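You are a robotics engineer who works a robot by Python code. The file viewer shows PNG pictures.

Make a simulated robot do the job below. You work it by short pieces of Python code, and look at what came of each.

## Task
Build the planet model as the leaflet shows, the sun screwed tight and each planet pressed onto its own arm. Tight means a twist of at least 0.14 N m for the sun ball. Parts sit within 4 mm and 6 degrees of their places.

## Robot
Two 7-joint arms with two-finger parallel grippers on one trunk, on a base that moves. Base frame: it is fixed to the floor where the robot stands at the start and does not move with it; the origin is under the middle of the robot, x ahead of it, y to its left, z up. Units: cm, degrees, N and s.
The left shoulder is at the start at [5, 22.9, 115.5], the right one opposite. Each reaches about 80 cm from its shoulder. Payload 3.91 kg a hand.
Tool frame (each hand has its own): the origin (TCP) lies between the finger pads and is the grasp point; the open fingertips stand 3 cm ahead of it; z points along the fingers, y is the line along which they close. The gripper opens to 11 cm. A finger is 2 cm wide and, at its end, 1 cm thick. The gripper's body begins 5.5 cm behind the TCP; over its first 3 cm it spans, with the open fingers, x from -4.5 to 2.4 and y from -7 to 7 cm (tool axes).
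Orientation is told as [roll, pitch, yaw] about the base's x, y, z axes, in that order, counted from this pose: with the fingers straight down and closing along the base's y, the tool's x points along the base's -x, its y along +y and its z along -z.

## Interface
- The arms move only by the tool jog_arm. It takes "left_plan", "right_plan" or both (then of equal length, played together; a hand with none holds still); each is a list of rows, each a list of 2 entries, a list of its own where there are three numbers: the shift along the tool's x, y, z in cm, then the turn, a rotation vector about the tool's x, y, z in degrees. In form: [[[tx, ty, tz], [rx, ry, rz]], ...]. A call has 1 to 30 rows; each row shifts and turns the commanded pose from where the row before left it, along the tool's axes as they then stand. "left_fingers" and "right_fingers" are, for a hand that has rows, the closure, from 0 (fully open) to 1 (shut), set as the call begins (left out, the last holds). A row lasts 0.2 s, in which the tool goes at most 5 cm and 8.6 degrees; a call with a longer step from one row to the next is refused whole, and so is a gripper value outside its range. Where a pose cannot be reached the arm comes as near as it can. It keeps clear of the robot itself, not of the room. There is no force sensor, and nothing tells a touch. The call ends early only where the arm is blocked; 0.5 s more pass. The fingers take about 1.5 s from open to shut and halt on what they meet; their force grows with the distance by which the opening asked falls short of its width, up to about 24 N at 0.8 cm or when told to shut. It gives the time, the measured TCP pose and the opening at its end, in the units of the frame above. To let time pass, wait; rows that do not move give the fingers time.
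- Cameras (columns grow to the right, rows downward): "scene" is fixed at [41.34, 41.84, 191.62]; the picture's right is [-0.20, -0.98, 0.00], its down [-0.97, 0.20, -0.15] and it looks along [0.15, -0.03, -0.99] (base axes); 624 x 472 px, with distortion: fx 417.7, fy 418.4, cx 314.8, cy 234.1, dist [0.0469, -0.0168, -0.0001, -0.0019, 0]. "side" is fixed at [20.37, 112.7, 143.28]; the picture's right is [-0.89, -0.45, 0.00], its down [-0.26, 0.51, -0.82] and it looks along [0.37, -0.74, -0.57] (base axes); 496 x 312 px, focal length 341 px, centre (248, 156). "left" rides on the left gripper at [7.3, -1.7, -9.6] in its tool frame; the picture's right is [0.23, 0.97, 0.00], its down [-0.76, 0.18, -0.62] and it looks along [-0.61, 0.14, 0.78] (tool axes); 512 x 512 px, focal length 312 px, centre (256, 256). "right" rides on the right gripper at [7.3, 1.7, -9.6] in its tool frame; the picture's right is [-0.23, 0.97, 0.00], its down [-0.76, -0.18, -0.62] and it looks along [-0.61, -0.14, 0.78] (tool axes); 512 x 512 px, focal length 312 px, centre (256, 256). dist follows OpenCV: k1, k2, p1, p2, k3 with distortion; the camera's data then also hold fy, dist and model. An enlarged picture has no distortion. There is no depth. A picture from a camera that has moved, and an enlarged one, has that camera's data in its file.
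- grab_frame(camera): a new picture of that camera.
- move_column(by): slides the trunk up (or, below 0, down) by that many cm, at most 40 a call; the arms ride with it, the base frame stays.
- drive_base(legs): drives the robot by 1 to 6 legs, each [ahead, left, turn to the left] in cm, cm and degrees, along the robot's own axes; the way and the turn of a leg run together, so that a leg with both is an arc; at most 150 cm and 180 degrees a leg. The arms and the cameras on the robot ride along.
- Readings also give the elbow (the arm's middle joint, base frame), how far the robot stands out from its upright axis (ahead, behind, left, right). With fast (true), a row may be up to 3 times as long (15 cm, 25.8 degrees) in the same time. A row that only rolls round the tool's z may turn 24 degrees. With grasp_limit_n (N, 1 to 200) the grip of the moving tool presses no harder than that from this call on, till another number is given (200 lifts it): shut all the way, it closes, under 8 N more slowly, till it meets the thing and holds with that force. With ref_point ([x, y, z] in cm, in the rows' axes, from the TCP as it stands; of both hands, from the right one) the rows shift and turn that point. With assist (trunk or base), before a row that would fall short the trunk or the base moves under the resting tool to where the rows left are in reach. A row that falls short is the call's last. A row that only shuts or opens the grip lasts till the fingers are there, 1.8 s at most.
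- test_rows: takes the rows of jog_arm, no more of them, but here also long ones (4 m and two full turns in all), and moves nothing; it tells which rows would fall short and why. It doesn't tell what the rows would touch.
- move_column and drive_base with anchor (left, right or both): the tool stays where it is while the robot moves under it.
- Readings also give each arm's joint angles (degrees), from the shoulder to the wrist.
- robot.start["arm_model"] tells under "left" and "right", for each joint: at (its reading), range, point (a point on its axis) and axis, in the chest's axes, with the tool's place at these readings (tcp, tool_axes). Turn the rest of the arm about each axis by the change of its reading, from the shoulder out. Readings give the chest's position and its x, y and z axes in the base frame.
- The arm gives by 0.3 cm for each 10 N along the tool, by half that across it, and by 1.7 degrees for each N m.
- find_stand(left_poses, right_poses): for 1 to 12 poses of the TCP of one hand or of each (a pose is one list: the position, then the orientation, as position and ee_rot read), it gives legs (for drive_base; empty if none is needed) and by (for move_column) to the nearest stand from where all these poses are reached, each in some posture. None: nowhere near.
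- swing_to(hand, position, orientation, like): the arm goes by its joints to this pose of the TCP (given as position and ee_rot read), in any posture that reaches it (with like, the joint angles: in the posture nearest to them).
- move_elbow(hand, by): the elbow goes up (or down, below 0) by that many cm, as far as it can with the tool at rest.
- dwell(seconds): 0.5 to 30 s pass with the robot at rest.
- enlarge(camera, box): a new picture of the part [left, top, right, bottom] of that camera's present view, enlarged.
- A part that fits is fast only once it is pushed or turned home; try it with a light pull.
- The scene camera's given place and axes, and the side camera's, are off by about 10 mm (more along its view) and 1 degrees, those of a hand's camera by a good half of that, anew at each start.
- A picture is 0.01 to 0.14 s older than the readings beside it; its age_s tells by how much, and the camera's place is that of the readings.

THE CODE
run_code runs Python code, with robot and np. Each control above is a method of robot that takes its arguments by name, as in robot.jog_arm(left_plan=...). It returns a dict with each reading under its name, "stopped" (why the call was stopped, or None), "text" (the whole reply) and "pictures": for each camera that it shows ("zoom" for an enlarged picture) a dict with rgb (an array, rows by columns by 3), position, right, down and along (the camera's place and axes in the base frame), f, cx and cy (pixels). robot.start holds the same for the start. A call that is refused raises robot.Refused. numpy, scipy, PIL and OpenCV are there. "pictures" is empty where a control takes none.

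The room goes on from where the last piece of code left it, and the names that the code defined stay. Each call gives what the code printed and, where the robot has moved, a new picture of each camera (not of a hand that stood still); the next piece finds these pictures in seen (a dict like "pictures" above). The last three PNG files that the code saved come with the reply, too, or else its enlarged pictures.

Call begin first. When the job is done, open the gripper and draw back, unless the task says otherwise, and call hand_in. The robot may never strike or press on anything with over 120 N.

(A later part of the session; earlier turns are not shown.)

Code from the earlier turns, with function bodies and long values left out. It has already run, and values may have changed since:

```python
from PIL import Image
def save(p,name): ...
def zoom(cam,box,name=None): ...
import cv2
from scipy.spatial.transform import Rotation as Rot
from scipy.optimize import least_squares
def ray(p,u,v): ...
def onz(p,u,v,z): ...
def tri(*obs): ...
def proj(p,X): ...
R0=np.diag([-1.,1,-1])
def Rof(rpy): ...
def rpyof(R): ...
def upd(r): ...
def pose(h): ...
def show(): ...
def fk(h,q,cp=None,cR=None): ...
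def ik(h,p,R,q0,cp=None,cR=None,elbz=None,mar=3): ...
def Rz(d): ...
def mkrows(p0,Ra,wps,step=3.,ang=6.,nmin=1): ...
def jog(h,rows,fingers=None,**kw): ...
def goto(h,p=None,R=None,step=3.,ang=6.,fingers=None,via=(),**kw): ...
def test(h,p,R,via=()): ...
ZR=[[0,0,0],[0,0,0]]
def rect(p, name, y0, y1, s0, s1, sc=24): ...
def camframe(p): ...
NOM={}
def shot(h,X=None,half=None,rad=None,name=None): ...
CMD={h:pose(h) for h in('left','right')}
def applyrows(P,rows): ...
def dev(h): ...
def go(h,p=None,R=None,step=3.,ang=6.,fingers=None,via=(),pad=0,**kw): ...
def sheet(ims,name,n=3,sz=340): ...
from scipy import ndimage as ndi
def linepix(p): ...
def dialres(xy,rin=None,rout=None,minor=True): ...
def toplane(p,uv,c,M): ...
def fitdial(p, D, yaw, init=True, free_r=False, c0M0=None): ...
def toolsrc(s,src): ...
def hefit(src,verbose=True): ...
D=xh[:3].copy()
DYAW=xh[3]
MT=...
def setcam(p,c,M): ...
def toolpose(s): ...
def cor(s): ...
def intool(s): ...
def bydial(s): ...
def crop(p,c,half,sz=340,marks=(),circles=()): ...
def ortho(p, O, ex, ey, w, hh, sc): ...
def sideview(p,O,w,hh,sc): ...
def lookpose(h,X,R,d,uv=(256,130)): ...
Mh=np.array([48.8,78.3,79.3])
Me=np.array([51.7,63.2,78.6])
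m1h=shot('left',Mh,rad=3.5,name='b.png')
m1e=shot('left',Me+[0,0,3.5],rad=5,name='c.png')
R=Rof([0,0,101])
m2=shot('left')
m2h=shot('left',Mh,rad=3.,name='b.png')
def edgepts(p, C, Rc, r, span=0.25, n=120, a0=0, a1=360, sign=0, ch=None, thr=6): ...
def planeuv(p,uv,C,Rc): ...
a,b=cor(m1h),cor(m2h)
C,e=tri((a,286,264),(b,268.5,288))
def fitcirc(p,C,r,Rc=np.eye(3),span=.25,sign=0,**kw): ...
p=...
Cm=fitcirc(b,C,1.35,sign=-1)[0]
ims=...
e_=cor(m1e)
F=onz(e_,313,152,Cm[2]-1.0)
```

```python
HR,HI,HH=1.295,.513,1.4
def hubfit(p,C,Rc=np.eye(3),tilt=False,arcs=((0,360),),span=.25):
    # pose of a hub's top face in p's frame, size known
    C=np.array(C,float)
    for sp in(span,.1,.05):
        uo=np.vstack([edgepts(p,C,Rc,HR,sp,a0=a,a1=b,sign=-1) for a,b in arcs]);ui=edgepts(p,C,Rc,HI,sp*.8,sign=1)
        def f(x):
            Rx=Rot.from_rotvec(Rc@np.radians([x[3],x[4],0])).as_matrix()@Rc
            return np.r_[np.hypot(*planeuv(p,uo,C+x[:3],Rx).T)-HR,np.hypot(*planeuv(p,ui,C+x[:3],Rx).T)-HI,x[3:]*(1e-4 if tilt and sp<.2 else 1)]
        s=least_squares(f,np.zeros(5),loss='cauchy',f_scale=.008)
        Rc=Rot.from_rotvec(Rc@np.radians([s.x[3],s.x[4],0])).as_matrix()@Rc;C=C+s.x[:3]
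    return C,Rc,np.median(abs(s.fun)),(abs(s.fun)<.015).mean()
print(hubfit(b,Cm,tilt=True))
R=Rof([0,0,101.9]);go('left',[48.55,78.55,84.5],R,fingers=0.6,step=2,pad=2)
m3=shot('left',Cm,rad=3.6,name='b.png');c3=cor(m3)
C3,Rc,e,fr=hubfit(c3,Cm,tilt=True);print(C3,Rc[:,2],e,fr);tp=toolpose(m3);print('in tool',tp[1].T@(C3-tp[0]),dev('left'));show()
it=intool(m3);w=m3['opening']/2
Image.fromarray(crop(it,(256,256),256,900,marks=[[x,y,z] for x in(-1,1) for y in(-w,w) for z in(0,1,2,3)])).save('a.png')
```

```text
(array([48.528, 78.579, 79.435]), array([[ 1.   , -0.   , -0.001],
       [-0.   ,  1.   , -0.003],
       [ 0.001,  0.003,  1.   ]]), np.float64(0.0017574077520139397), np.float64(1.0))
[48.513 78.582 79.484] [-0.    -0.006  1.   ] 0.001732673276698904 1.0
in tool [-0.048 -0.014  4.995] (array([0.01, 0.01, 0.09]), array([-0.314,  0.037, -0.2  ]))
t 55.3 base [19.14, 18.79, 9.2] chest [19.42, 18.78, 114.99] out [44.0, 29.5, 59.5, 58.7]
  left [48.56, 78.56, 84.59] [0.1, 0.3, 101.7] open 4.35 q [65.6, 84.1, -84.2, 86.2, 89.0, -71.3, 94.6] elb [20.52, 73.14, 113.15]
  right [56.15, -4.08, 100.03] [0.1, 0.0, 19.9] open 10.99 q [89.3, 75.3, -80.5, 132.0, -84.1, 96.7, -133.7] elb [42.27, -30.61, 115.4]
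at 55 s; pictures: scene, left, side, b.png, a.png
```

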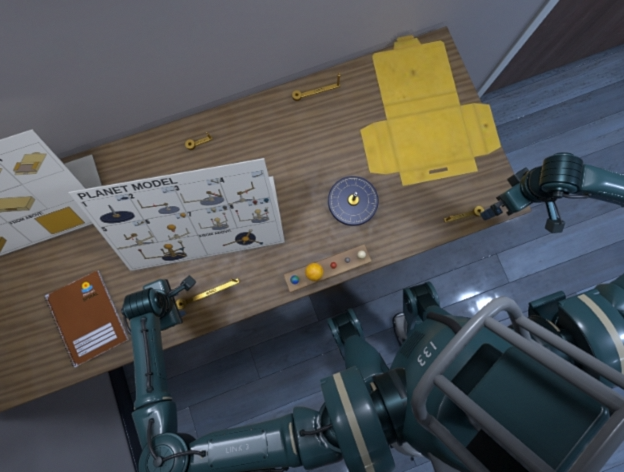

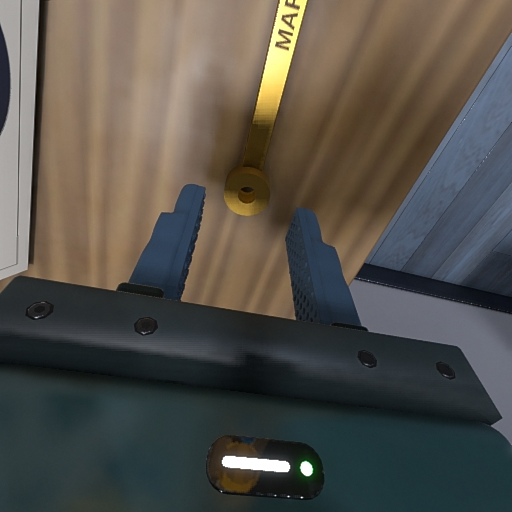

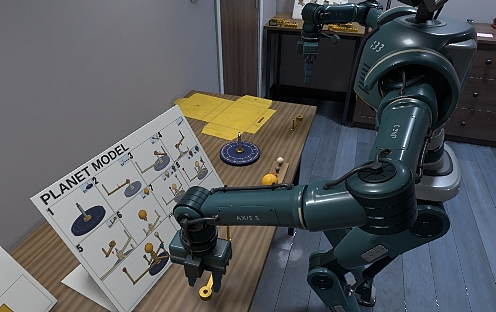

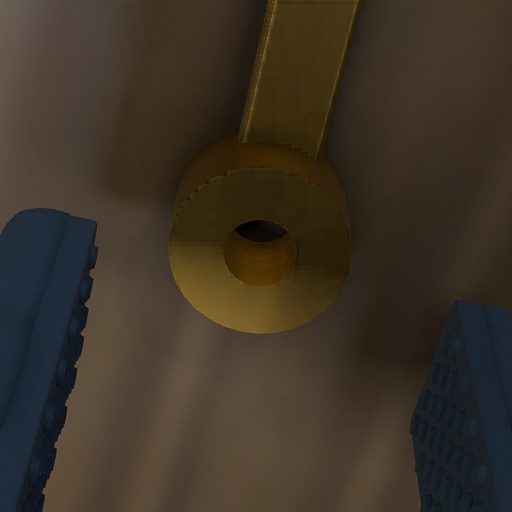

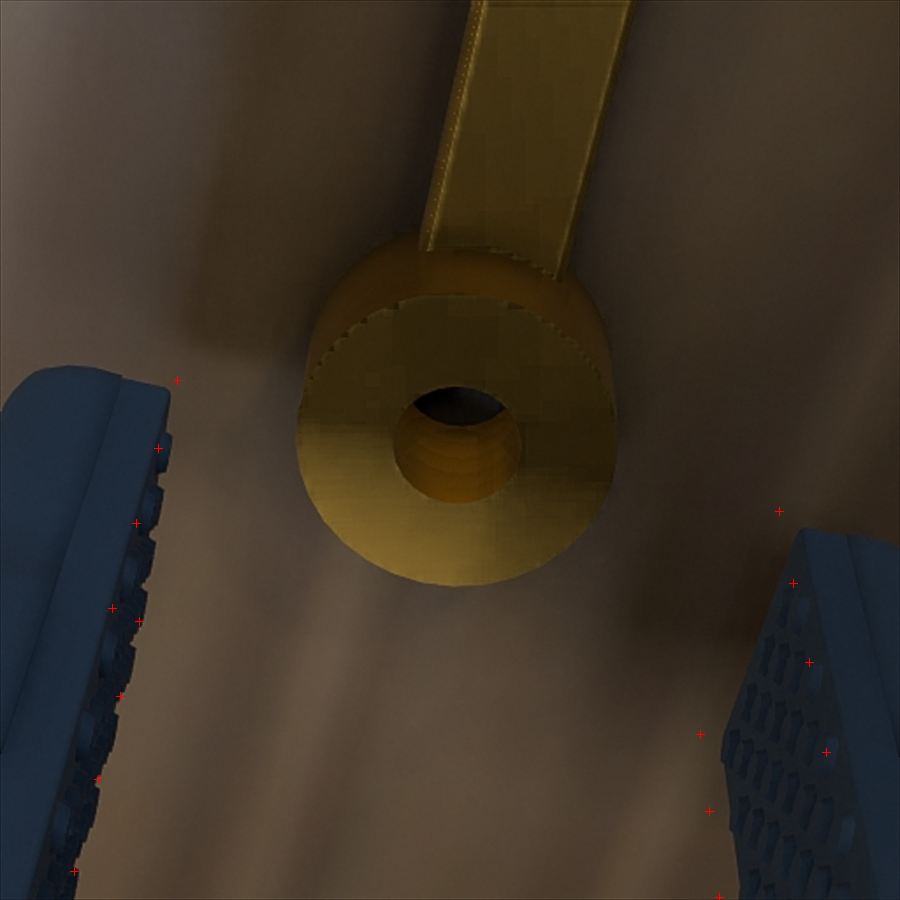

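```python
def grip(h,f,n=1,**kw):
    return jog(h,[ZR]*n,fingers=f,**kw)
p,R=CMD['left'];go('left',p+[-.05,0,-3.27],R,step=1.2,pad=1)
grip('left',1.0,2);show()
def heldhub(h,guess=(0,0,1.75),Rc=R0,tilt=True,name=None):
    t,M=MT[h];g=robot.grab_frame(camera=h)['pictures'][h]
    c=proj(setcam(g,t,M),guess);c=np.round(c).astype(int);p=zoom(h,[int(c[0]-48),int(c[1]-48),int(c[0]+48),int(c[1]+48)])
    p=dict(p,hand=h,tcp=pose(h));it=intool(p)
    C,Rc,e,fr=hubfit(it,guess,Rc,tilt=tilt)
    print('hub in tool',C,'axis tilt(deg) x,y',np.degrees(Rc[:2,2]),round(e,4),round(fr,2))
    if name: Image.fromarray(crop(it,(256,256),256,600,circles=[(C,HR,Rc),(C,HI,Rc)])).save(name)
    return C,Rc,p
Hc,HRc,_=heldhub('left',name='a.png')
p,R=CMD['left'];go('left',p+[0,0,4],R,step=1.,pad=2)
Hc,HRc,_=heldhub('left',name='b.png');show()
```

```text
t 57.3 base [19.14, 18.79, 9.2] chest [19.59, 18.84, 115.4] out [43.9, 29.5, 59.3, 58.7]
  left [48.46, 78.54, 81.33] [0.1, 0.3, 101.8] open 2.4 q [64.4, 81.8, -88.6, 83.4, 89.4, -65.8, 94.2] elb [21.35, 73.17, 112.88]
  right [56.15, -4.08, 100.03] [0.1, 0.0, 19.9] open 10.99 q [89.0, 75.4, -80.7, 132.1, -84.5, 96.3, -133.7] elb [42.48, -30.67, 115.58]
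hub in tool [0.136 0.036 1.592] axis tilt(deg) x,y [-0.856  0.304] 0.0019 0.94
hub in tool [ 1.77  -0.212 -1.455] axis tilt(deg) x,y [14.877 37.027] 0.0071 0.69
t 58.6 base [19.14, 18.79, 9.2] chest [19.59, 18.84, 115.4] out [44.0, 29.5, 59.5, 58.7]
  left [48.38, 78.62, 85.35] [0.1, 0.2, 101.8] open 2.4 q [67.5, 84.5, -85.2, 86.7, 89.1, -72.3, 94.8] elb [20.29, 73.17, 113.76]
  right [56.15, -4.08, 100.03] [0.1, 0.0, 19.9] open 10.99 q [89.0, 75.4, -80.7, 132.1, -84.5, 96.3, -133.7] elb [42.48, -30.67, 115.58]
at 59 s; pictures: scene, left, side, a.png, b.png
```

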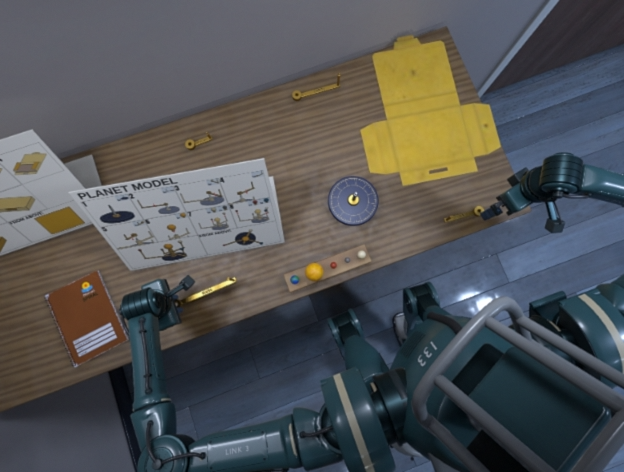

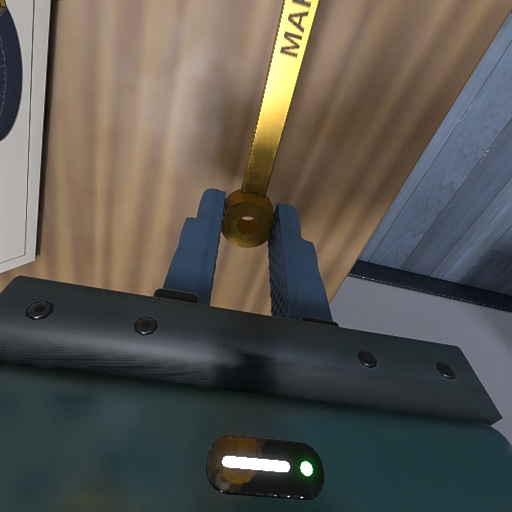

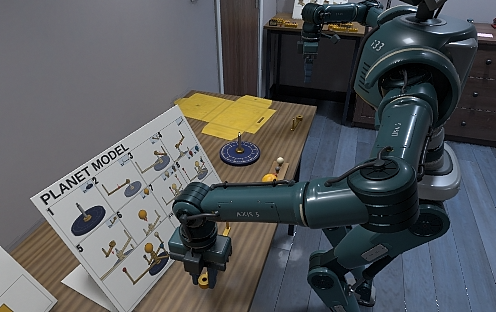

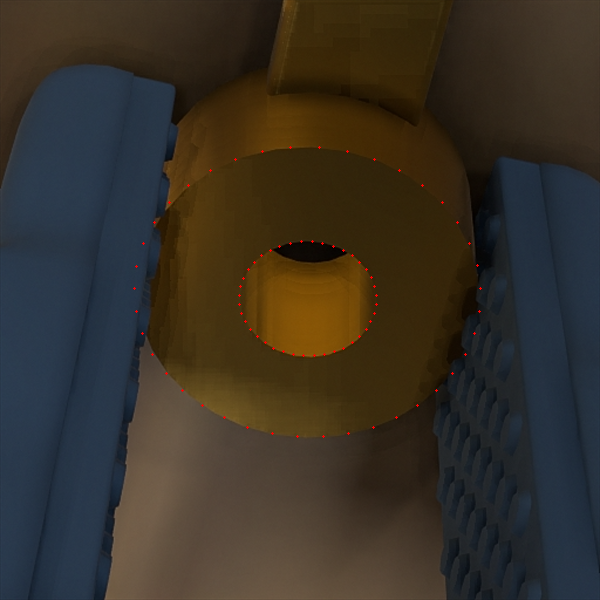

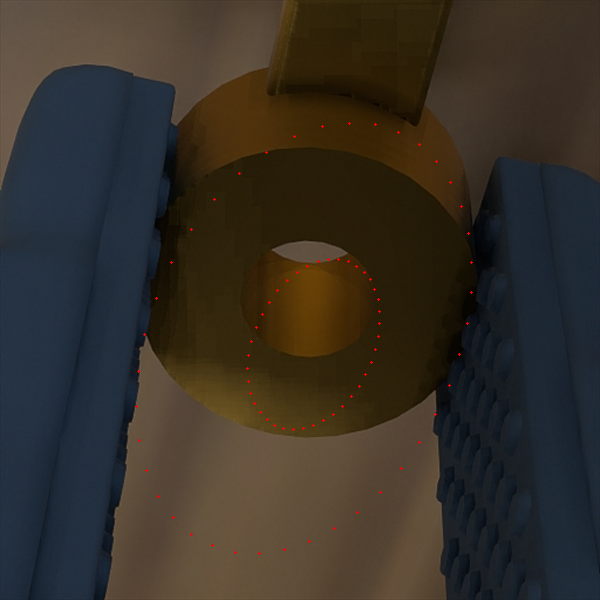

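```python
def edgepts(p,C,Rc,r,span=.25,n=120,a0=0,a1=360,sign=0,thr=1.2,**kw):
    im=cv2.GaussianBlur(np.sqrt(p['rgb'].astype('f4')+4)*10,(0,0),.9); out=[];ts=np.linspace(-span,span,81)
    for a in np.radians(np.linspace(a0,a1,n,endpoint=False)):
        e=Rc@np.array([np.cos(a),np.sin(a),0]);X=np.array(C)+(r+ts)[:,None]*e-p['position']
        z=X@p['along'];u=p['cx']+p['f']*(X@p['right'])/z;v=p['cy']+p['f']*(X@p['down'])/z
        if u.min()<2 or v.min()<2 or u.max()>im.shape[1]-2 or v.max()>im.shape[0]-2: continue
        pr=np.array([ndi.map_coordinates(im[...,k],[v-.5,u-.5],order=1) for k in range(3)])
        st=np.hypot(u[1]-u[0],v[1]-v[0])
        d=np.linalg.norm(ndi.gaussian_filter1d(pr,max(1,.6/st),axis=1,order=1,mode='nearest'),axis=0)/st
        i=(d*np.exp(-(ts/span)**2)).argmax()
        while 0<i<80 and max(d[i-1],d[i+1])>d[i]: i=i-1 if d[i-1]>d[i+1] else i+1
        if d[i]>thr and 0<i<80: out.append((u[i],v[i]))
    return np.array(out).reshape(-1,2)
def hubfit(p,C,Rc=np.eye(3),tilt=False,arcs=((0,360),),span=.25):
    C=np.array(C,float)
    for sp in(span,.1,.06,.04):
        uo=np.vstack([edgepts(p,C,Rc,HR,sp,a0=a,a1=b,n=int((b-a)/2)) for a,b in arcs]);ui=edgepts(p,C,Rc,HI,sp*.8)
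        def f(x):
            Rx=Rot.from_rotvec(Rc@np.radians([x[3],x[4],0])).as_matrix()@Rc
            return np.r_[np.hypot(*planeuv(p,uo,C+x[:3],Rx).T)-HR,np.hypot(*planeuv(p,ui,C+x[:3],Rx).T)-HI,x[3:]*(1e-4 if tilt and sp<.09 else 1)]
        s=least_squares(f,np.zeros(5),loss='cauchy',f_scale=sp/8)
        Rc=Rot.from_rotvec(Rc@np.radians([s.x[3],s.x[4],0])).as_matrix()@Rc;C=C+s.x[:3]
    return C,Rc,np.median(abs(s.fun)),(abs(s.fun)<.015).mean()
def heldhub(h,guess=(0.1,0.03,1.6),Rc=R0,tilt=True,name=None,span=.15):
    t,M=MT[h];g=robot.grab_frame(camera=h)['pictures'][h]
    c=proj(setcam(g,t,M),guess);c=np.round(c).astype(int);p=zoom(h,[int(c[0]-48),int(c[1]-48),int(c[0]+48),int(c[1]+48)])
    p=dict(p,hand=h,tcp=pose(h));it=intool(p)
    C,Rc,e,fr=hubfit(it,guess,Rc,tilt=tilt,arcs=((-65,65),(115,245)),span=span)
    print('hub in tool',C,'axis tilt(deg) x,y',np.degrees(Rc[:2,2]),round(e,4),round(fr,2))
    if name: Image.fromarray(crop(it,(256,256),256,600,circles=[(C,HR,Rc),(C,HI,Rc)])).save(name)
    return C,Rc,p
Hc,HRc,_=heldhub('left')
Rm=Rof([0,0,109.5-180])
via=[([48.5,78.5,95],Rof([0,0,101.9])),([54,50,96],Rof([0,0,80])),([55,44,96],Rof([0,0,0])),([56,40,96],Rm)]
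tgt=np.r_[D[:2],93.]
print(test('left',tgt,Rm,via))
go('left',tgt,Rm,via=via,step=2.5,ang=6,pad=2)
Hc,HRc,_=heldhub('left',name='a.png');show()
```

```text
hub in tool [0.019 0.06  1.779] axis tilt(deg) x,y [0.344 0.01 ] 0.0028 0.98
every row is in reach
hub in tool [0.024 0.06  1.772] axis tilt(deg) x,y [ 0.302 -0.091] 0.0027 0.96
t 69.5 base [19.14, 18.79, 9.2] chest [19.4, 18.82, 115.48] out [55.0, 29.5, 34.4, 58.7]
  left [67.64, 28.1, 92.99] [-0.2, -0.2, -70.3] open 2.4 q [82.5, 13.6, -85.8, 80.6, 82.5, -91.0, -12.8] elb [49.84, 52.37, 111.29]
  right [56.15, -4.06, 100.04] [0.0, 0.0, 19.9] open 10.99 q [87.7, 75.3, -79.5, 132.1, -84.9, 96.5, -133.7] elb [42.49, -30.41, 115.57]
at 69 s; pictures: scene, left, side, a.png
```

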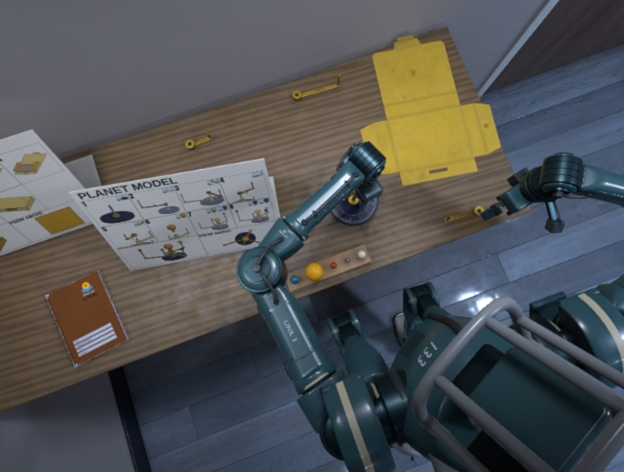

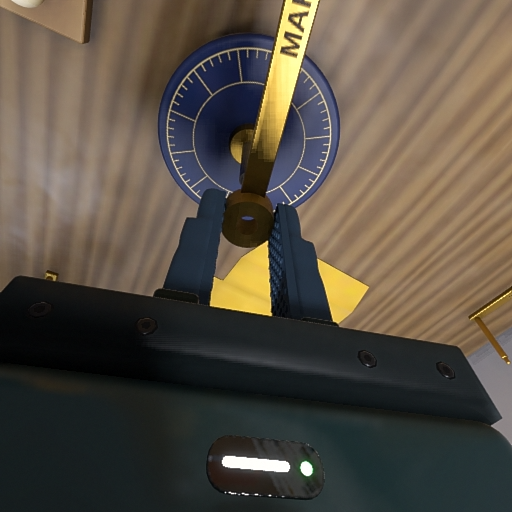

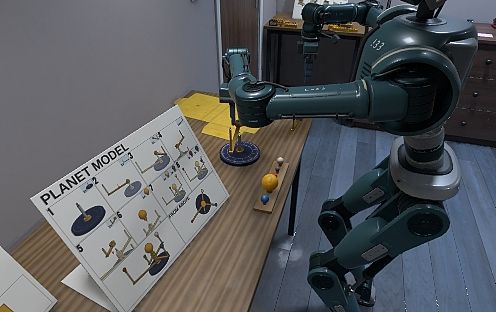

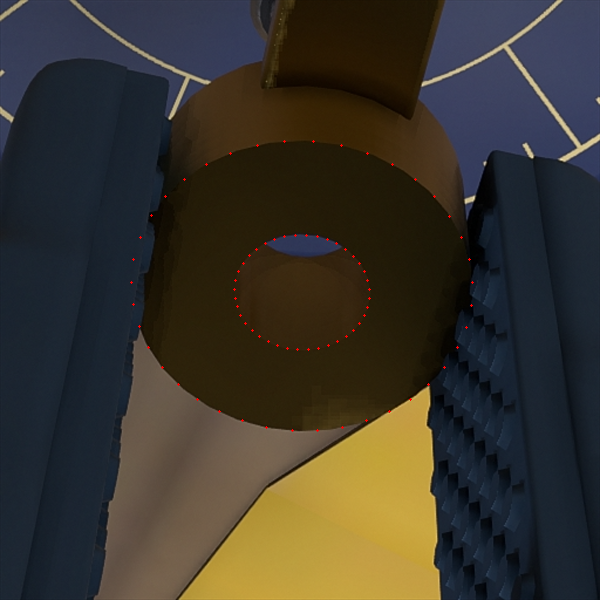

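```python
TIP=D+[0,0,7.6]
Rv=Rof([0,-42,50]);pv=lookpose('right',TIP,Rv,25,(256,220));print(pv,pv+Rv@MT['right'][0])
print(test('right',pv,Rv,[([56,5,97],Rof([0,-25,40]))]))
go('right',pv,Rv,via=[([56,5,97],Rof([0,-25,40]))],pad=2)
go('left',np.r_[D[:2],91.2],Rm,step=1,pad=2)
rv=shot('right',TIP,rad=3.5,name='a.png');show()
```

```text
[59.566 19.899 91.824] [50.026 11.61  94.147]
right hand would fall short: row 1 (row 1: joint 4 at its end (1 is at the shoulder); short by 1.1 cm and 4.0 degrees; another posture of the arm reaches the last pose; with assist the robot looks for a place from which the rows are in reach)
!! go off by [ -3.266 -15.769   5.376] [-13.017  14.166 -11.366] time_s: 71.1
left_position: [67.64, 28.11, 93.01]
left_ee_rot: [-0.2, -0.2, -70.2]
left_opening: 2.4
left_joint angles: [82.5, 13.7, -85.8, 80.7, 82.5, -91.1, -12.8]
left_elbow: [49.84, 52.37, 111.29]
right_position: [56.3, 4.13, 97.2]
right_ee_rot: [0.6, -22.8, 38.2]
right_opening: 10.99
right_join
t 72.0 base [19.14, 18.79, 9.2] chest [19.41, 18.8, 115.48] out [55.1, 29.5, 34.2, 57.6]
  left [67.75, 28.09, 91.17] [-0.2, -0.2, -70.2] open 2.4 q [80.8, 13.5, -86.6, 79.9, 81.1, -89.5, -13.2] elb [49.84, 52.34, 110.68]
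  right [56.31, 4.16, 97.19] [0.6, -22.8, 38.2] open 10.99 q [79.6, 72.1, -80.8, 143.7, -107.6, 75.0, -136.1] elb [43.77, -29.85, 113.73]
at 72 s; pictures: scene, right, left, side, a.png
```

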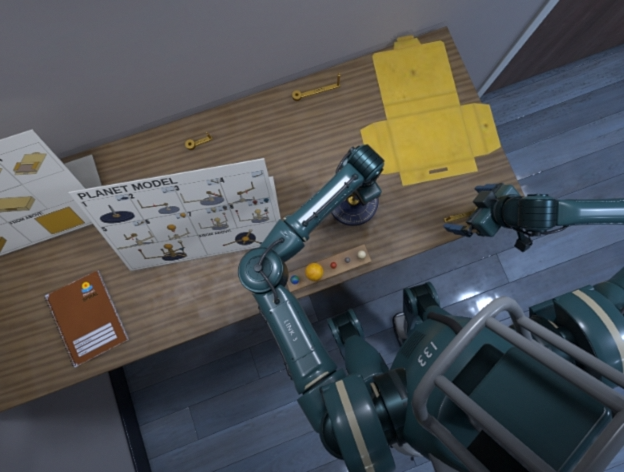

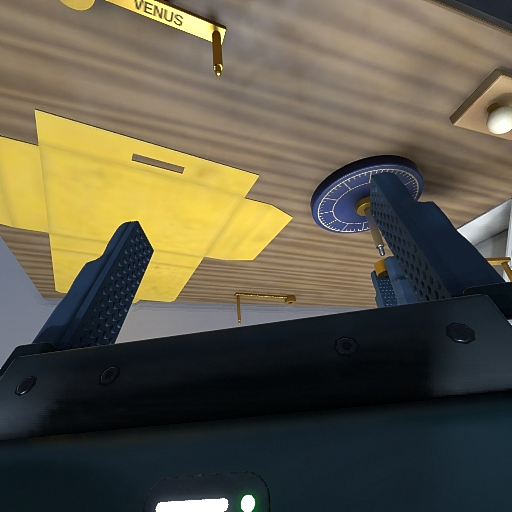

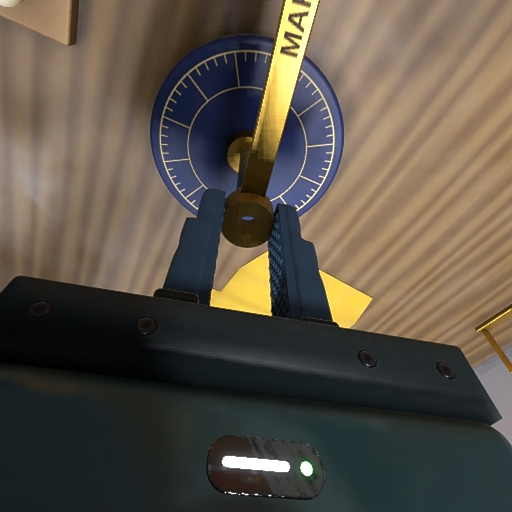

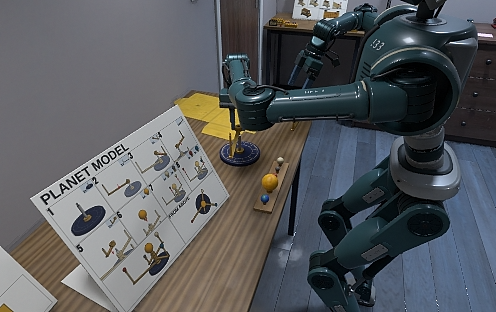

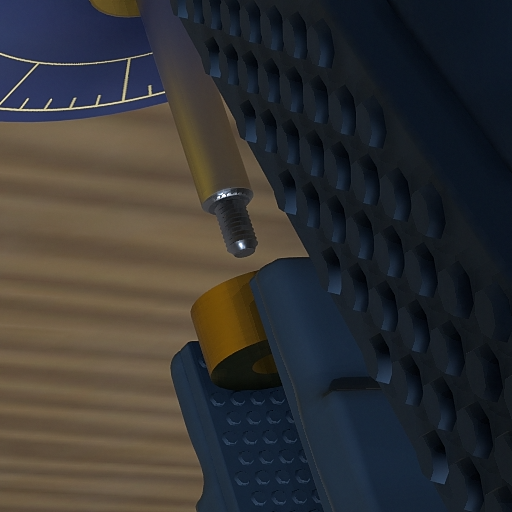

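```python
def resync(h):
    s=shot(h); CMD[h]=toolpose(s); return CMD[h]
def testc(h,p,R,via=()):
    p0,Ra=CMD[h]; return robot.test_rows(**{h+'_plan':mkrows(p0,Ra,list(via)+[(p,R)],1000,1000)})['text']
class Short(Exception): pass
def go(h,p=None,R=None,step=3.,ang=6.,fingers=None,via=(),pad=0,check=True,tol=.5,**kw):
    p0,Ra=CMD[h]; p=p0 if p is None else np.array(p,float); R=Ra if R is None else R
    if check:
        t=testc(h,p,R,via)
        if 'every row' not in t: raise Short(t)
    rows=mkrows(p0,Ra,list(via)+[(p,R)],step,ang)+[ZR]*pad
    r=jog(h,rows,fingers,**kw); CMD[h]=(p.copy(),R.copy())
    e,a=dev(h)
    if r.get('stopped') or np.linalg.norm(e)>tol or np.linalg.norm(a)>2:
        print('!! go off by',e,a,r['text'][-400:]); show(); raise Short('off')
    return r
resync('right')
for yaw in(55,65,75):
    Rv=Rof([0,-48,yaw]);pv=lookpose('right',TIP,Rv,25,(256,230));print(pv,pv+Rv@MT['right'][0],testc('right',pv,Rv,[([59,8,96],Rof([0,-25,55]))]))
```

```text
[59.864 18.858 89.842] [50.982  9.626 90.848] every row is in reach
[61.553 17.652 89.842] [54.41   7.017 90.848] every row is in reach
[63.427 16.757 89.842] [58.238  5.044 90.848] every row is in reach
at 72 s; pictures: scene, side
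```

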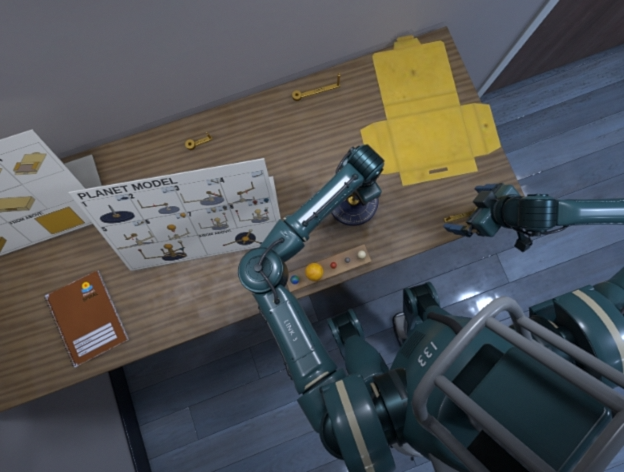

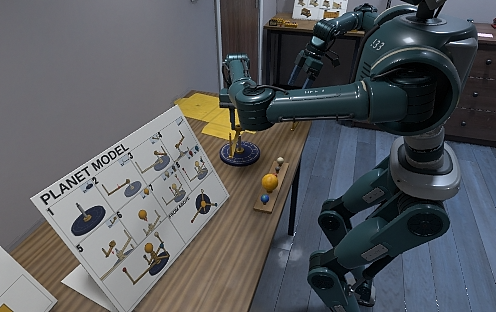

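```python
Rv=Rof([0,-48,60]);pv=lookpose('right',TIP,Rv,25,(256,230))
go('right',pv,Rv,via=[([59,8,96],Rof([0,-25,55]))],pad=2,tol=1.5);print(dev('right'))
def dialcam(h,name=None,rad=7.8):
    s=shot(h,D,rad=rad); c=cor(s)
    cm,okf,sd,x=fitdial(s,D,DYAW,init=False,c0M0=camframe(c)); s['cm']=cm
    print(h,'dial fit',round(okf,2),round(sd,3),'corr',x)
    if name: save(s,name)
    return s
def likecam(s,ref):
    c,M=camframe(ref); return setcam(s,c,M)
def hubworld(h,cam,Hc,HRc):
    t,M=MT[h];c,Mw=camframe(cam);Rt=Mw@M.T;pt=c-Rt@t
    return pt+Rt@Hc,Rt@HRc,pt,Rt
sl=dialcam('left');cl=bydial(sl)
Hw,HRw,pt,Rt=hubworld('left',cl,Hc,HRc);print('hub top rel post',Hw-D,'axis',np.degrees(HRw[:2,2]),'tool',pt-CMD['left'][0],rpyof(Rt))
sr=dialcam('right',name='c.png');cr=bydial(sr)
rv=shot('right',TIP+[0,0,.7],rad=3.)
rvc=likecam(rv,cr)
Image.fromarray(crop(rvc,(256,256),256,900,circles=[(Hw,HR,HRw),(Hw-1.4*HRw[:,2],HR,HRw,(0,255,0)),(D+[0,0,7.57],.19),(D+[0,0,6.38],.49)])[::-1,::-1]).save('a.png')
```

```text
(array([-0.242,  0.032,  0.078]), array([ 0.14 , -0.158, -0.274]))
left dial fit 0.84 0.032 corr [-0.039  0.009  0.003 -0.054 -0.214  0.086]
hub top rel post [0.113 0.221 9.914] axis [-0.365  0.525] tool [ 0.059  0.185 -0.062] [  0.074  -0.316 -70.142]
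right dial fit 0.85 0.033 corr [-0.013 -0.011  0.007  0.005 -0.048  0.111]
at 74 s; pictures: scene, right, side, c.png, a.png
```

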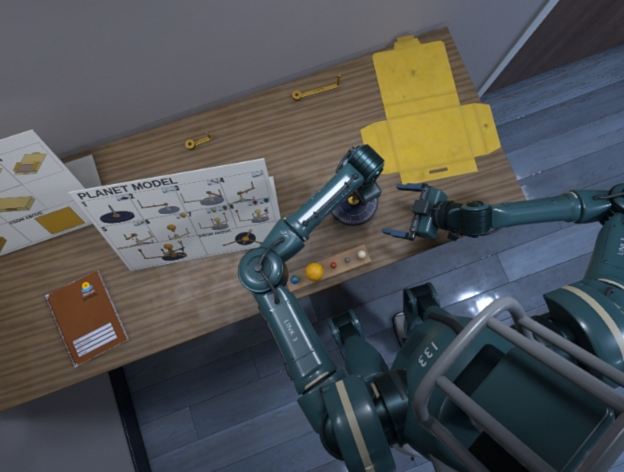

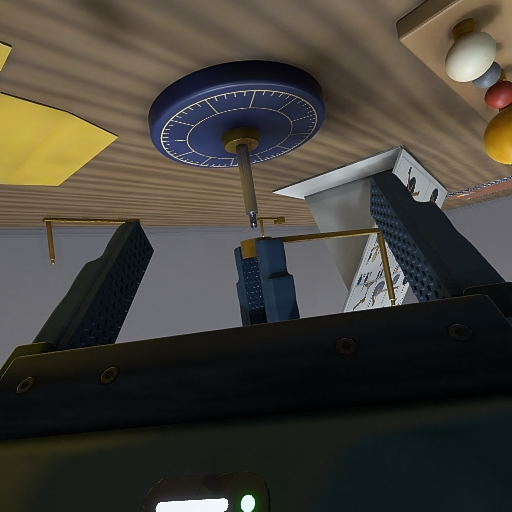

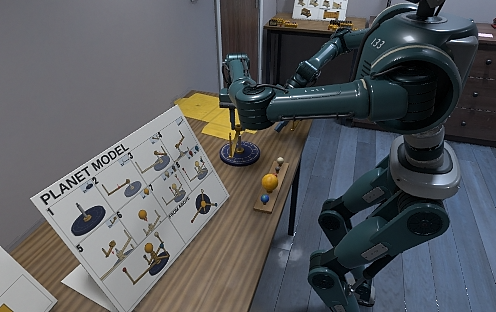

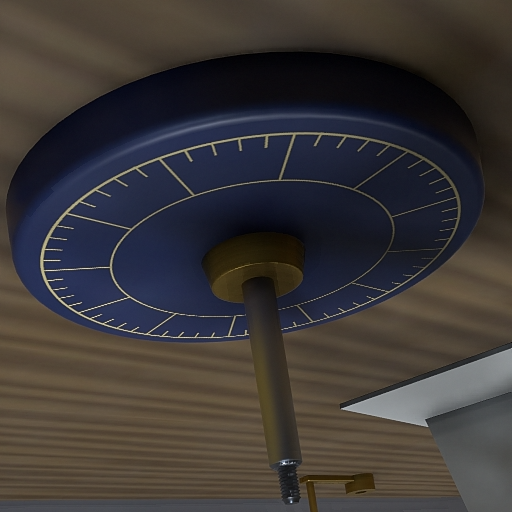

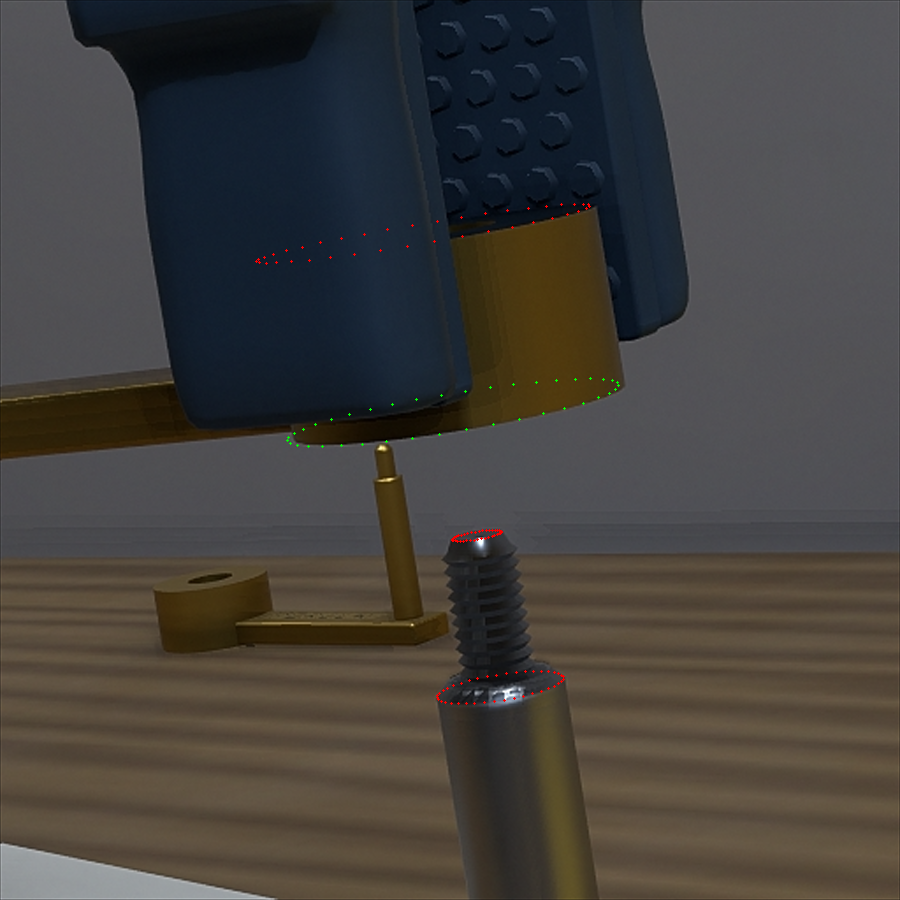

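```python
def dialcam(h,name=None,rad=7.8,verbose=False):
    s=shot(h,D,rad=rad); c=cor(s)
    cm,okf,sd,x=fitdial(s,D,DYAW,init=False,c0M0=camframe(c)); s['cm']=cm; s['corr']=x
    if verbose or okf<.6 or np.abs(x[:3]).max()>.3: print(h,'dial fit',round(okf,2),round(sd,3),'corr',x)
    if name: save(s,name)
    return s
def hubstate(h='left'):
    sl=dialcam(h);Hw,HRw,pt,Rt=hubworld(h,bydial(sl),Hc,HRc)
    bot=Hw-HH*HRw[:,2]
    print('hub bottom rel dial',bot-D,'axis',np.degrees(HRw[:2,2]),'yaw',rpyof(Rt)[2].round(2),'dev',dev(h)[0],'dialcorr',sl['corr'][:3])
    return bot,HRw
def sidecheck(bot,HRw,name='a.png',zc=None,rad=3.):
    cr=bydial(dialcam('right'))
    X=bot if zc is None else D+[0,0,zc]
    rvc=likecam(shot('right',X,rad=rad),cr)
    Image.fromarray(crop(rvc,(256,256),256,800,circles=[(bot+HH*HRw[:,2],HR,HRw),(bot,HR,HRw,(0,255,0)),(D+[0,0,7.57],.19),(D+[0,0,6.38],.49)])[::-1,::-1]).save(name)
def hubstep(bot,HRw,zbot,h='left',tilt=True,gain=1.,step=.5):
    p,R=CMD[h];ax=HRw[:,2];Q=Rot.from_rotvec(np.cross(ax,[0,0,1])*(1 if tilt else 0)).as_matrix()
    arm=R@(Hc-HH*HRc[:,2])
    d=np.r_[(D[:2]-bot[:2])*gain,D[2]+zbot-bot[2]]
    go(h,p+arm+d-Q@arm,Q@R,step=step,pad=1,check=False)
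Hc=Hc+Rt.T@np.array([.025,-.02,-.01])
bot,HRw=hubstate()
hubstep(bot,HRw,7.9);bot,HRw=hubstate()
hubstep(bot,HRw,6.8,tilt=False);bot,HRw=hubstate()
sidecheck(bot,HRw)
```

```text
hub bottom rel dial [0.146 0.173 8.504] axis [-0.362  0.444] yaw -70.19 dev [0.158 0.179 0.01 ] dialcorr [-0.041  0.006  0.002]
hub bottom rel dial [0.036 0.013 7.984] axis [ 0.038 -0.041] yaw -70.65 dev [0.124 0.056 0.063] dialcorr [ 0.061  0.052 -0.02 ]
hub bottom rel dial [-0.042 -0.094  6.768] axis [ 0.158 -0.125] yaw -70.73 dev [0.09  0.089 0.098] dialcorr [-0.047  0.035 -0.03 ]
at 76 s; pictures: scene, left, side, a.png
```

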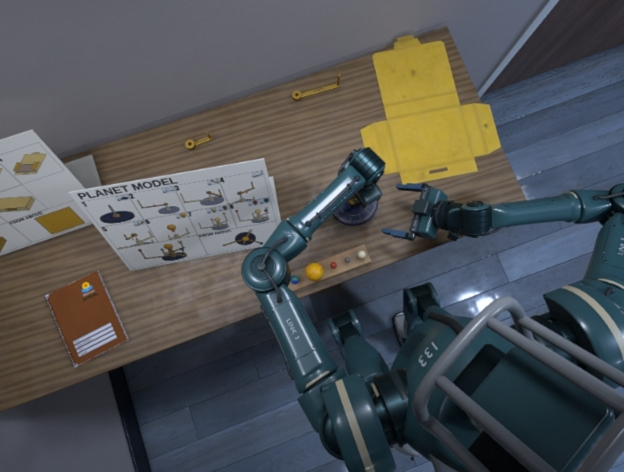

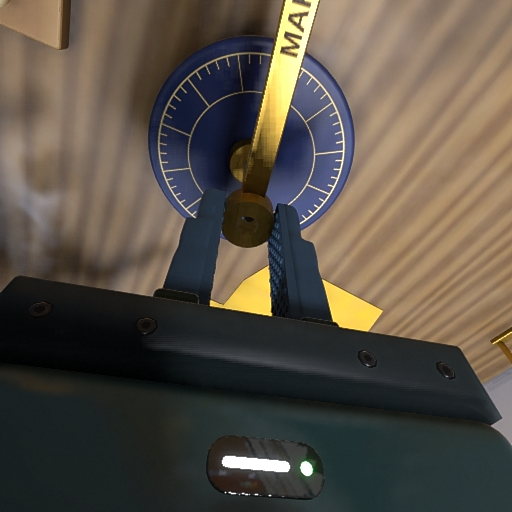

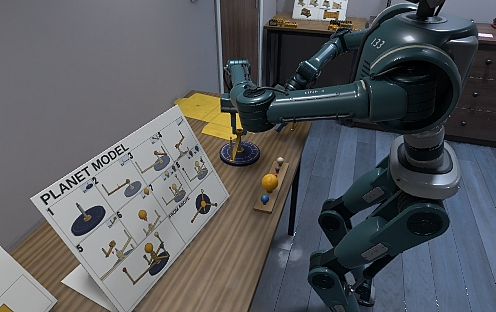

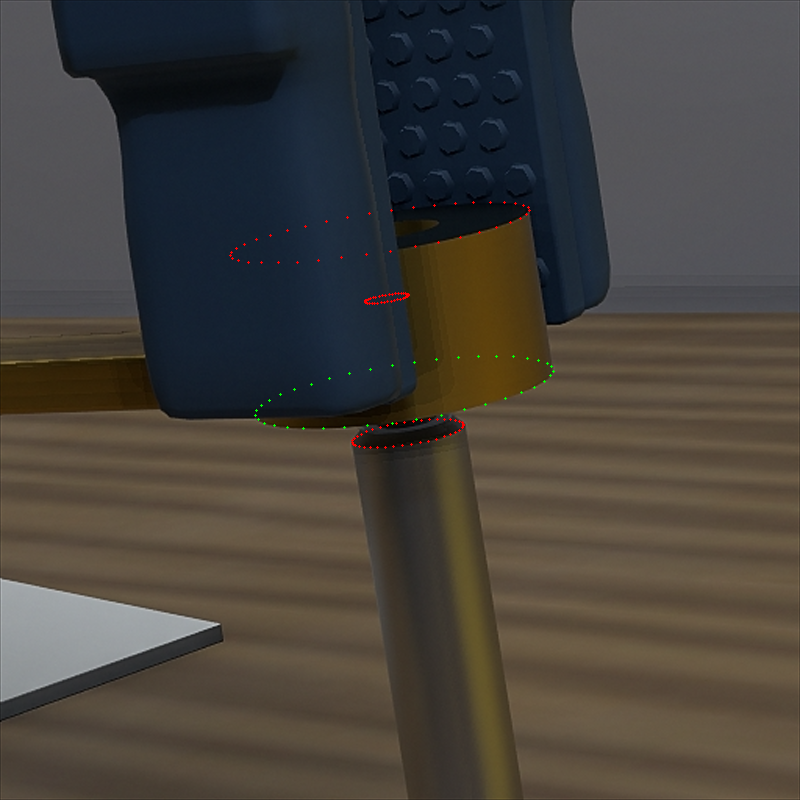

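```python
hubstep(bot,HRw,6.62,tilt=False,gain=.8);bot,HRw=hubstate()
if np.linalg.norm(bot[:2]-D[:2])>.05: hubstep(bot,HRw,6.55,tilt=False,gain=.8);bot,HRw=hubstate()
for z in(6.2,5.6):
    hubstep(bot,HRw,z,tilt=False,gain=.6,step=.2);bot,HRw=hubstate()
    if bot[2]-D[2]>z+.15: print('held up');break
sidecheck(bot,HRw);heldhub('left',Hc,name='b.png');
```

```text
hub bottom rel dial [-0.027  0.002  6.658] axis [ 0.092 -0.07 ] yaw -70.72 dev [-0.003 -0.046  0.025] dialcorr [0.089 0.075 0.042]
hub bottom rel dial [ 0.037 -0.003  6.278] axis [ 0.236 -0.121] yaw -70.69 dev [0.131 0.075 0.243] dialcorr [-0.066  0.049 -0.011]
hub bottom rel dial [0.028 0.006 5.555] axis [ 0.095 -0.163] yaw -70.67 dev [0.233 0.253 0.121] dialcorr [-0.067 -0.087 -0.058]
hub in tool [0.039 0.057 1.75 ] axis tilt(deg) x,y [-0.012 -0.045] 0.0031 0.92
at 78 s; pictures: scene, left, side, a.png, b.png
```

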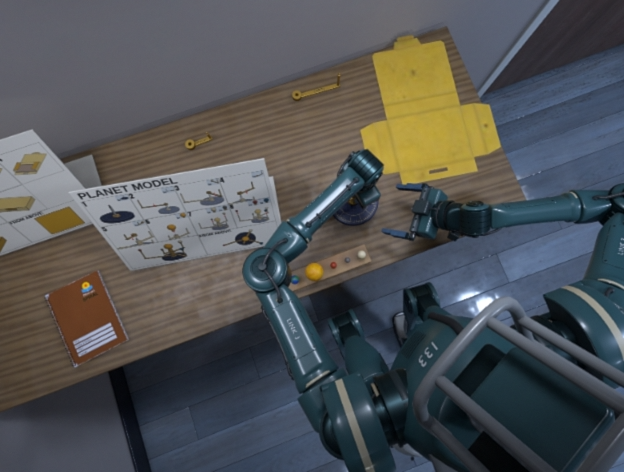

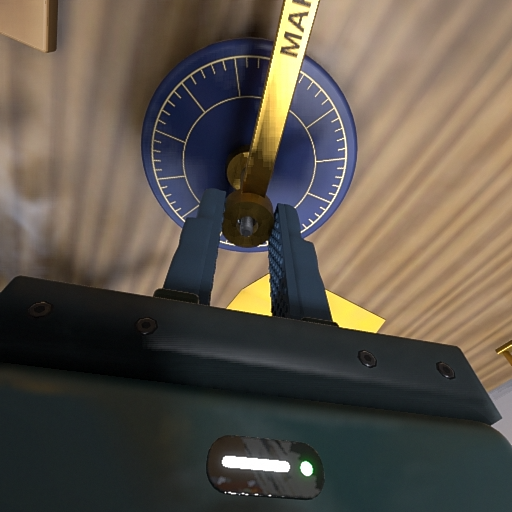

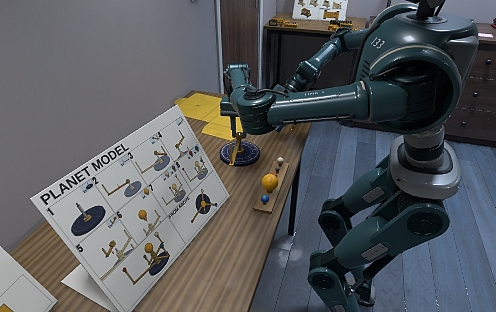

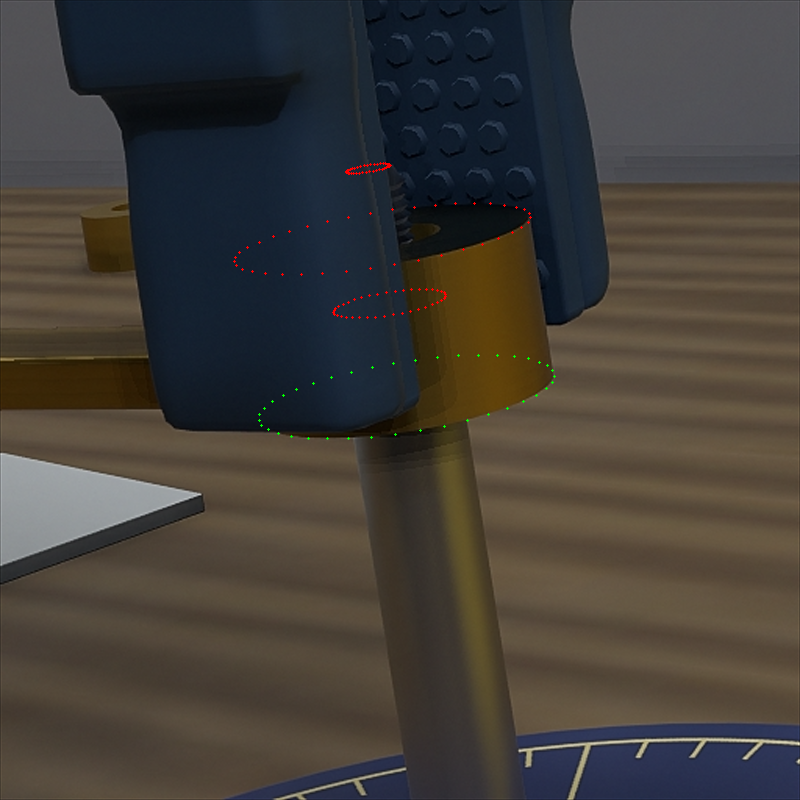

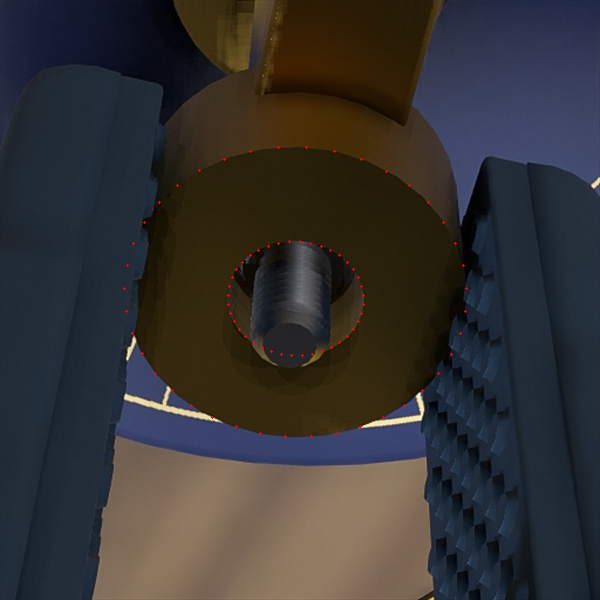

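```python
for z in(4.4,3.2,2.0,1.1):
    hubstep(bot,HRw,z,tilt=False,gain=0,step=.4);bot,HRw=hubstate()
    if bot[2]-D[2]>z+.2: print('held up');break
sidecheck(bot,HRw);heldhub('left',Hc);show()
```

```text
hub bottom rel dial [0.014 0.02  4.361] axis [ 0.111 -0.15 ] yaw -70.7 dev [0.093 0.083 0.106] dialcorr [ 0.031 -0.007 -0.01 ]
hub bottom rel dial [0.012 0.023 3.251] axis [0.163 0.002] yaw -70.7 dev [0.143 0.123 0.127] dialcorr [0.046 0.023 0.001]
hub bottom rel dial [0.021 0.016 2.058] axis [ 0.132 -0.045] yaw -70.65 dev [0.123 0.223 0.228] dialcorr [-0.002 -0.08  -0.021]
hub bottom rel dial [0.032 0.014 0.993] axis [ 0.34  -0.067] yaw -70.66 dev [0.123 0.063 0.066] dialcorr [-0.048  0.084  0.001]
hub in tool [0.057 0.052 1.719] axis tilt(deg) x,y [-0.134  0.401] 0.0033 0.87
t 82.3 base [19.13, 18.79, 9.2] chest [19.32, 18.78, 115.85] out [55.0, 29.5, 33.0, 52.6]
  left [67.59, 27.84, 83.67] [-0.5, 0.4, -70.7] open 2.4 q [73.4, 11.4, -90.1, 74.5, 75.5, -83.1, -15.8] elb [49.02, 51.04, 107.09]
  right [60.41, 18.24, 89.93] [-0.1, -48.2, 59.8] open 10.99 q [59.9, 53.3, -86.1, 128.9, -144.3, 43.6, -141.8] elb [49.26, -23.61, 106.0]
at 82 s; pictures: scene, left, side, a.png
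```

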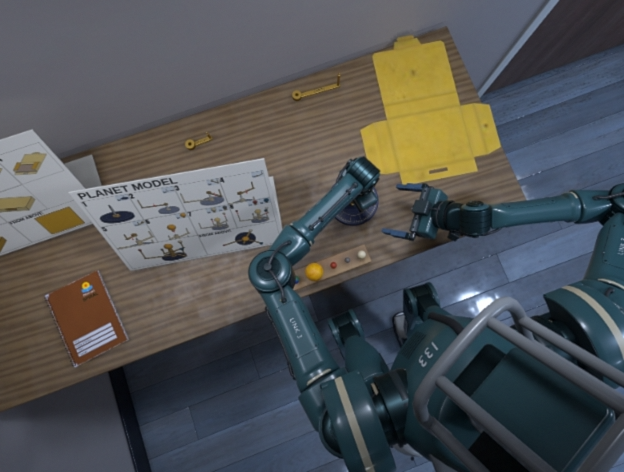

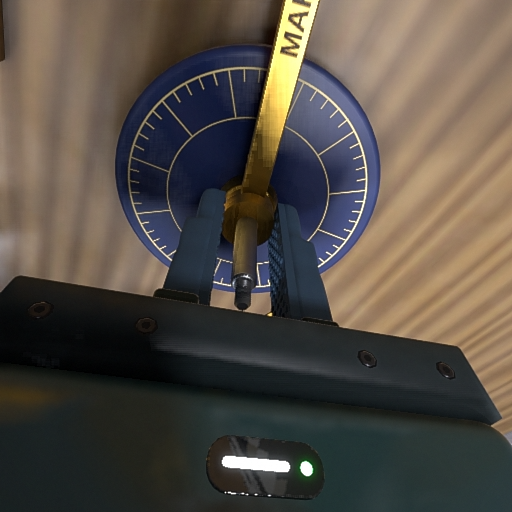

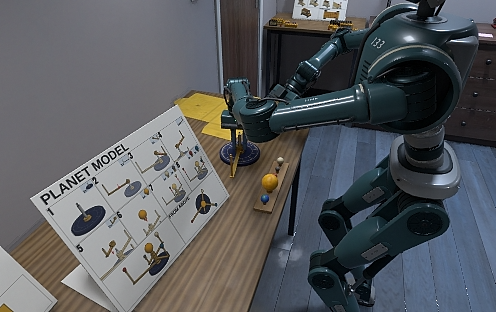

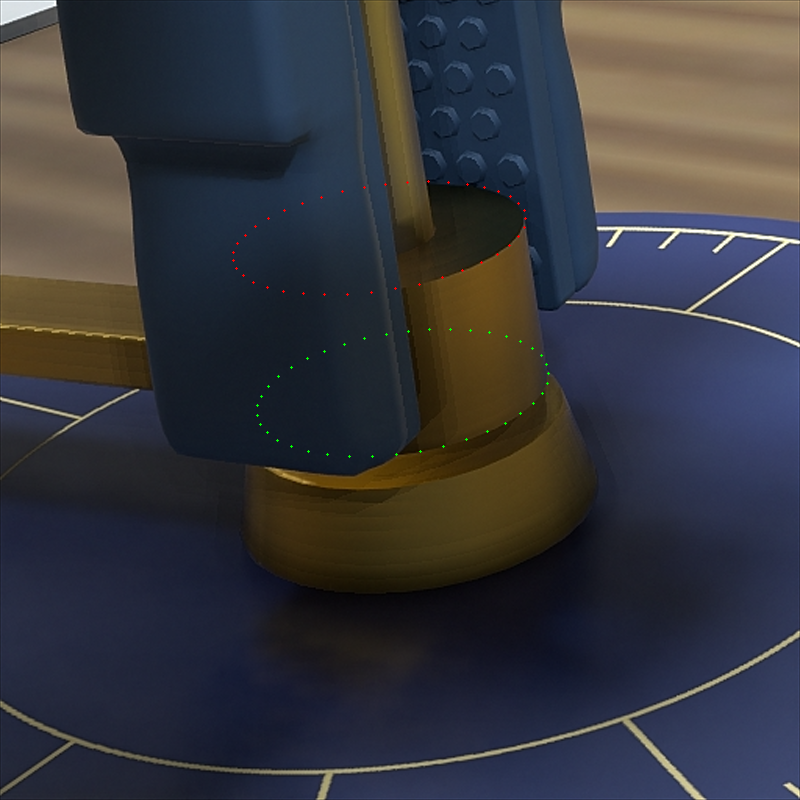

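```python
def bardir(cam,C,z,a0,r0=3.,r1=7.,hw=.6):
    # direction of a bar (top face at z) from its two edges
    im=cv2.GaussianBlur(cam['rgb'].astype('f4'),(0,0),.7);g=im[...,0]-im[...,2];rs=np.arange(r0,r1,.1);out=[]
    e=np.array([np.cos(np.radians(a0)),np.sin(np.radians(a0)),0]);n=np.array([-e[1],e[0],0]);ts=np.linspace(-1.3,1.3,131)
    for r in rs:
        X=np.r_[C[:2],z]+r*e+ts[:,None]*n-cam['position'];w=X@cam['along'];u=cam['cx']+cam['f']*(X@cam['right'])/w;v=cam['cy']+cam['f']*(X@cam['down'])/w
        if min(u.min(),v.min())<1 or u.max()>g.shape[1]-1 or v.max()>g.shape[0]-1: continue
        d=np.gradient(ndi.map_coordinates(g,[v-.5,u-.5],order=1));a,b=ts[d[:65+10].argmax()],ts[55+d[55:].argmin()]
        out.append((r,(a+b)/2,b-a))
    out=np.array(out);ok=abs(out[:,2]-np.median(out[:,2]))<.15
    return a0+np.degrees(np.median(out[ok,1]/out[ok,0])),np.median(out[:,2]),ok.mean()
cl=bydial(dialcam('left'));full=likecam(shot('left'),cl)
bd=bardir(full,D,bot[2]+.4,109.5,4,7.2);print(bd,DYAW+100)
p,R=CMD['left'];go('left',p+[0,0,-.3],Rz(np.clip(DYAW+100-bd[0],-2,2))@R,step=.15,pad=1,check=False)
bot,HRw=hubstate()
grip('left',.6,2)
p,R=CMD['left'];go('left',p+[0,0,12],R,step=2,pad=1)
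cr=bydial(dialcam('right'));v=likecam(shot('right',D+[0,0,3],rad=6),cr)
Image.fromarray(sideview(v,D+[0,0,3.5],8,9,100)).save('a.png')
cl=bydial(dialcam('left',verbose=True));full=likecam(shot('left'),cl);print(bardir(full,D,D[2]+1.2,109.5,4,7.2))
```

```text
(np.float64(109.33511152479672), np.float64(1.1600000000000001), np.float64(1.0)) 109.45012850068903
hub bottom rel dial [0.018 0.021 0.792] axis [ 0.177 -0.053] yaw -70.66 dev [-0.017  0.123  0.136] dialcorr [ 0.041 -0.04   0.064]
left dial fit 0.84 0.033 corr [-0.001  0.011  0.025 -0.029  0.075 -0.085]
(np.float64(109.54275804441275), np.float64(1.1500000000000001), np.float64(1.0))
at 86 s; pictures: scene, left, side, a.png
```

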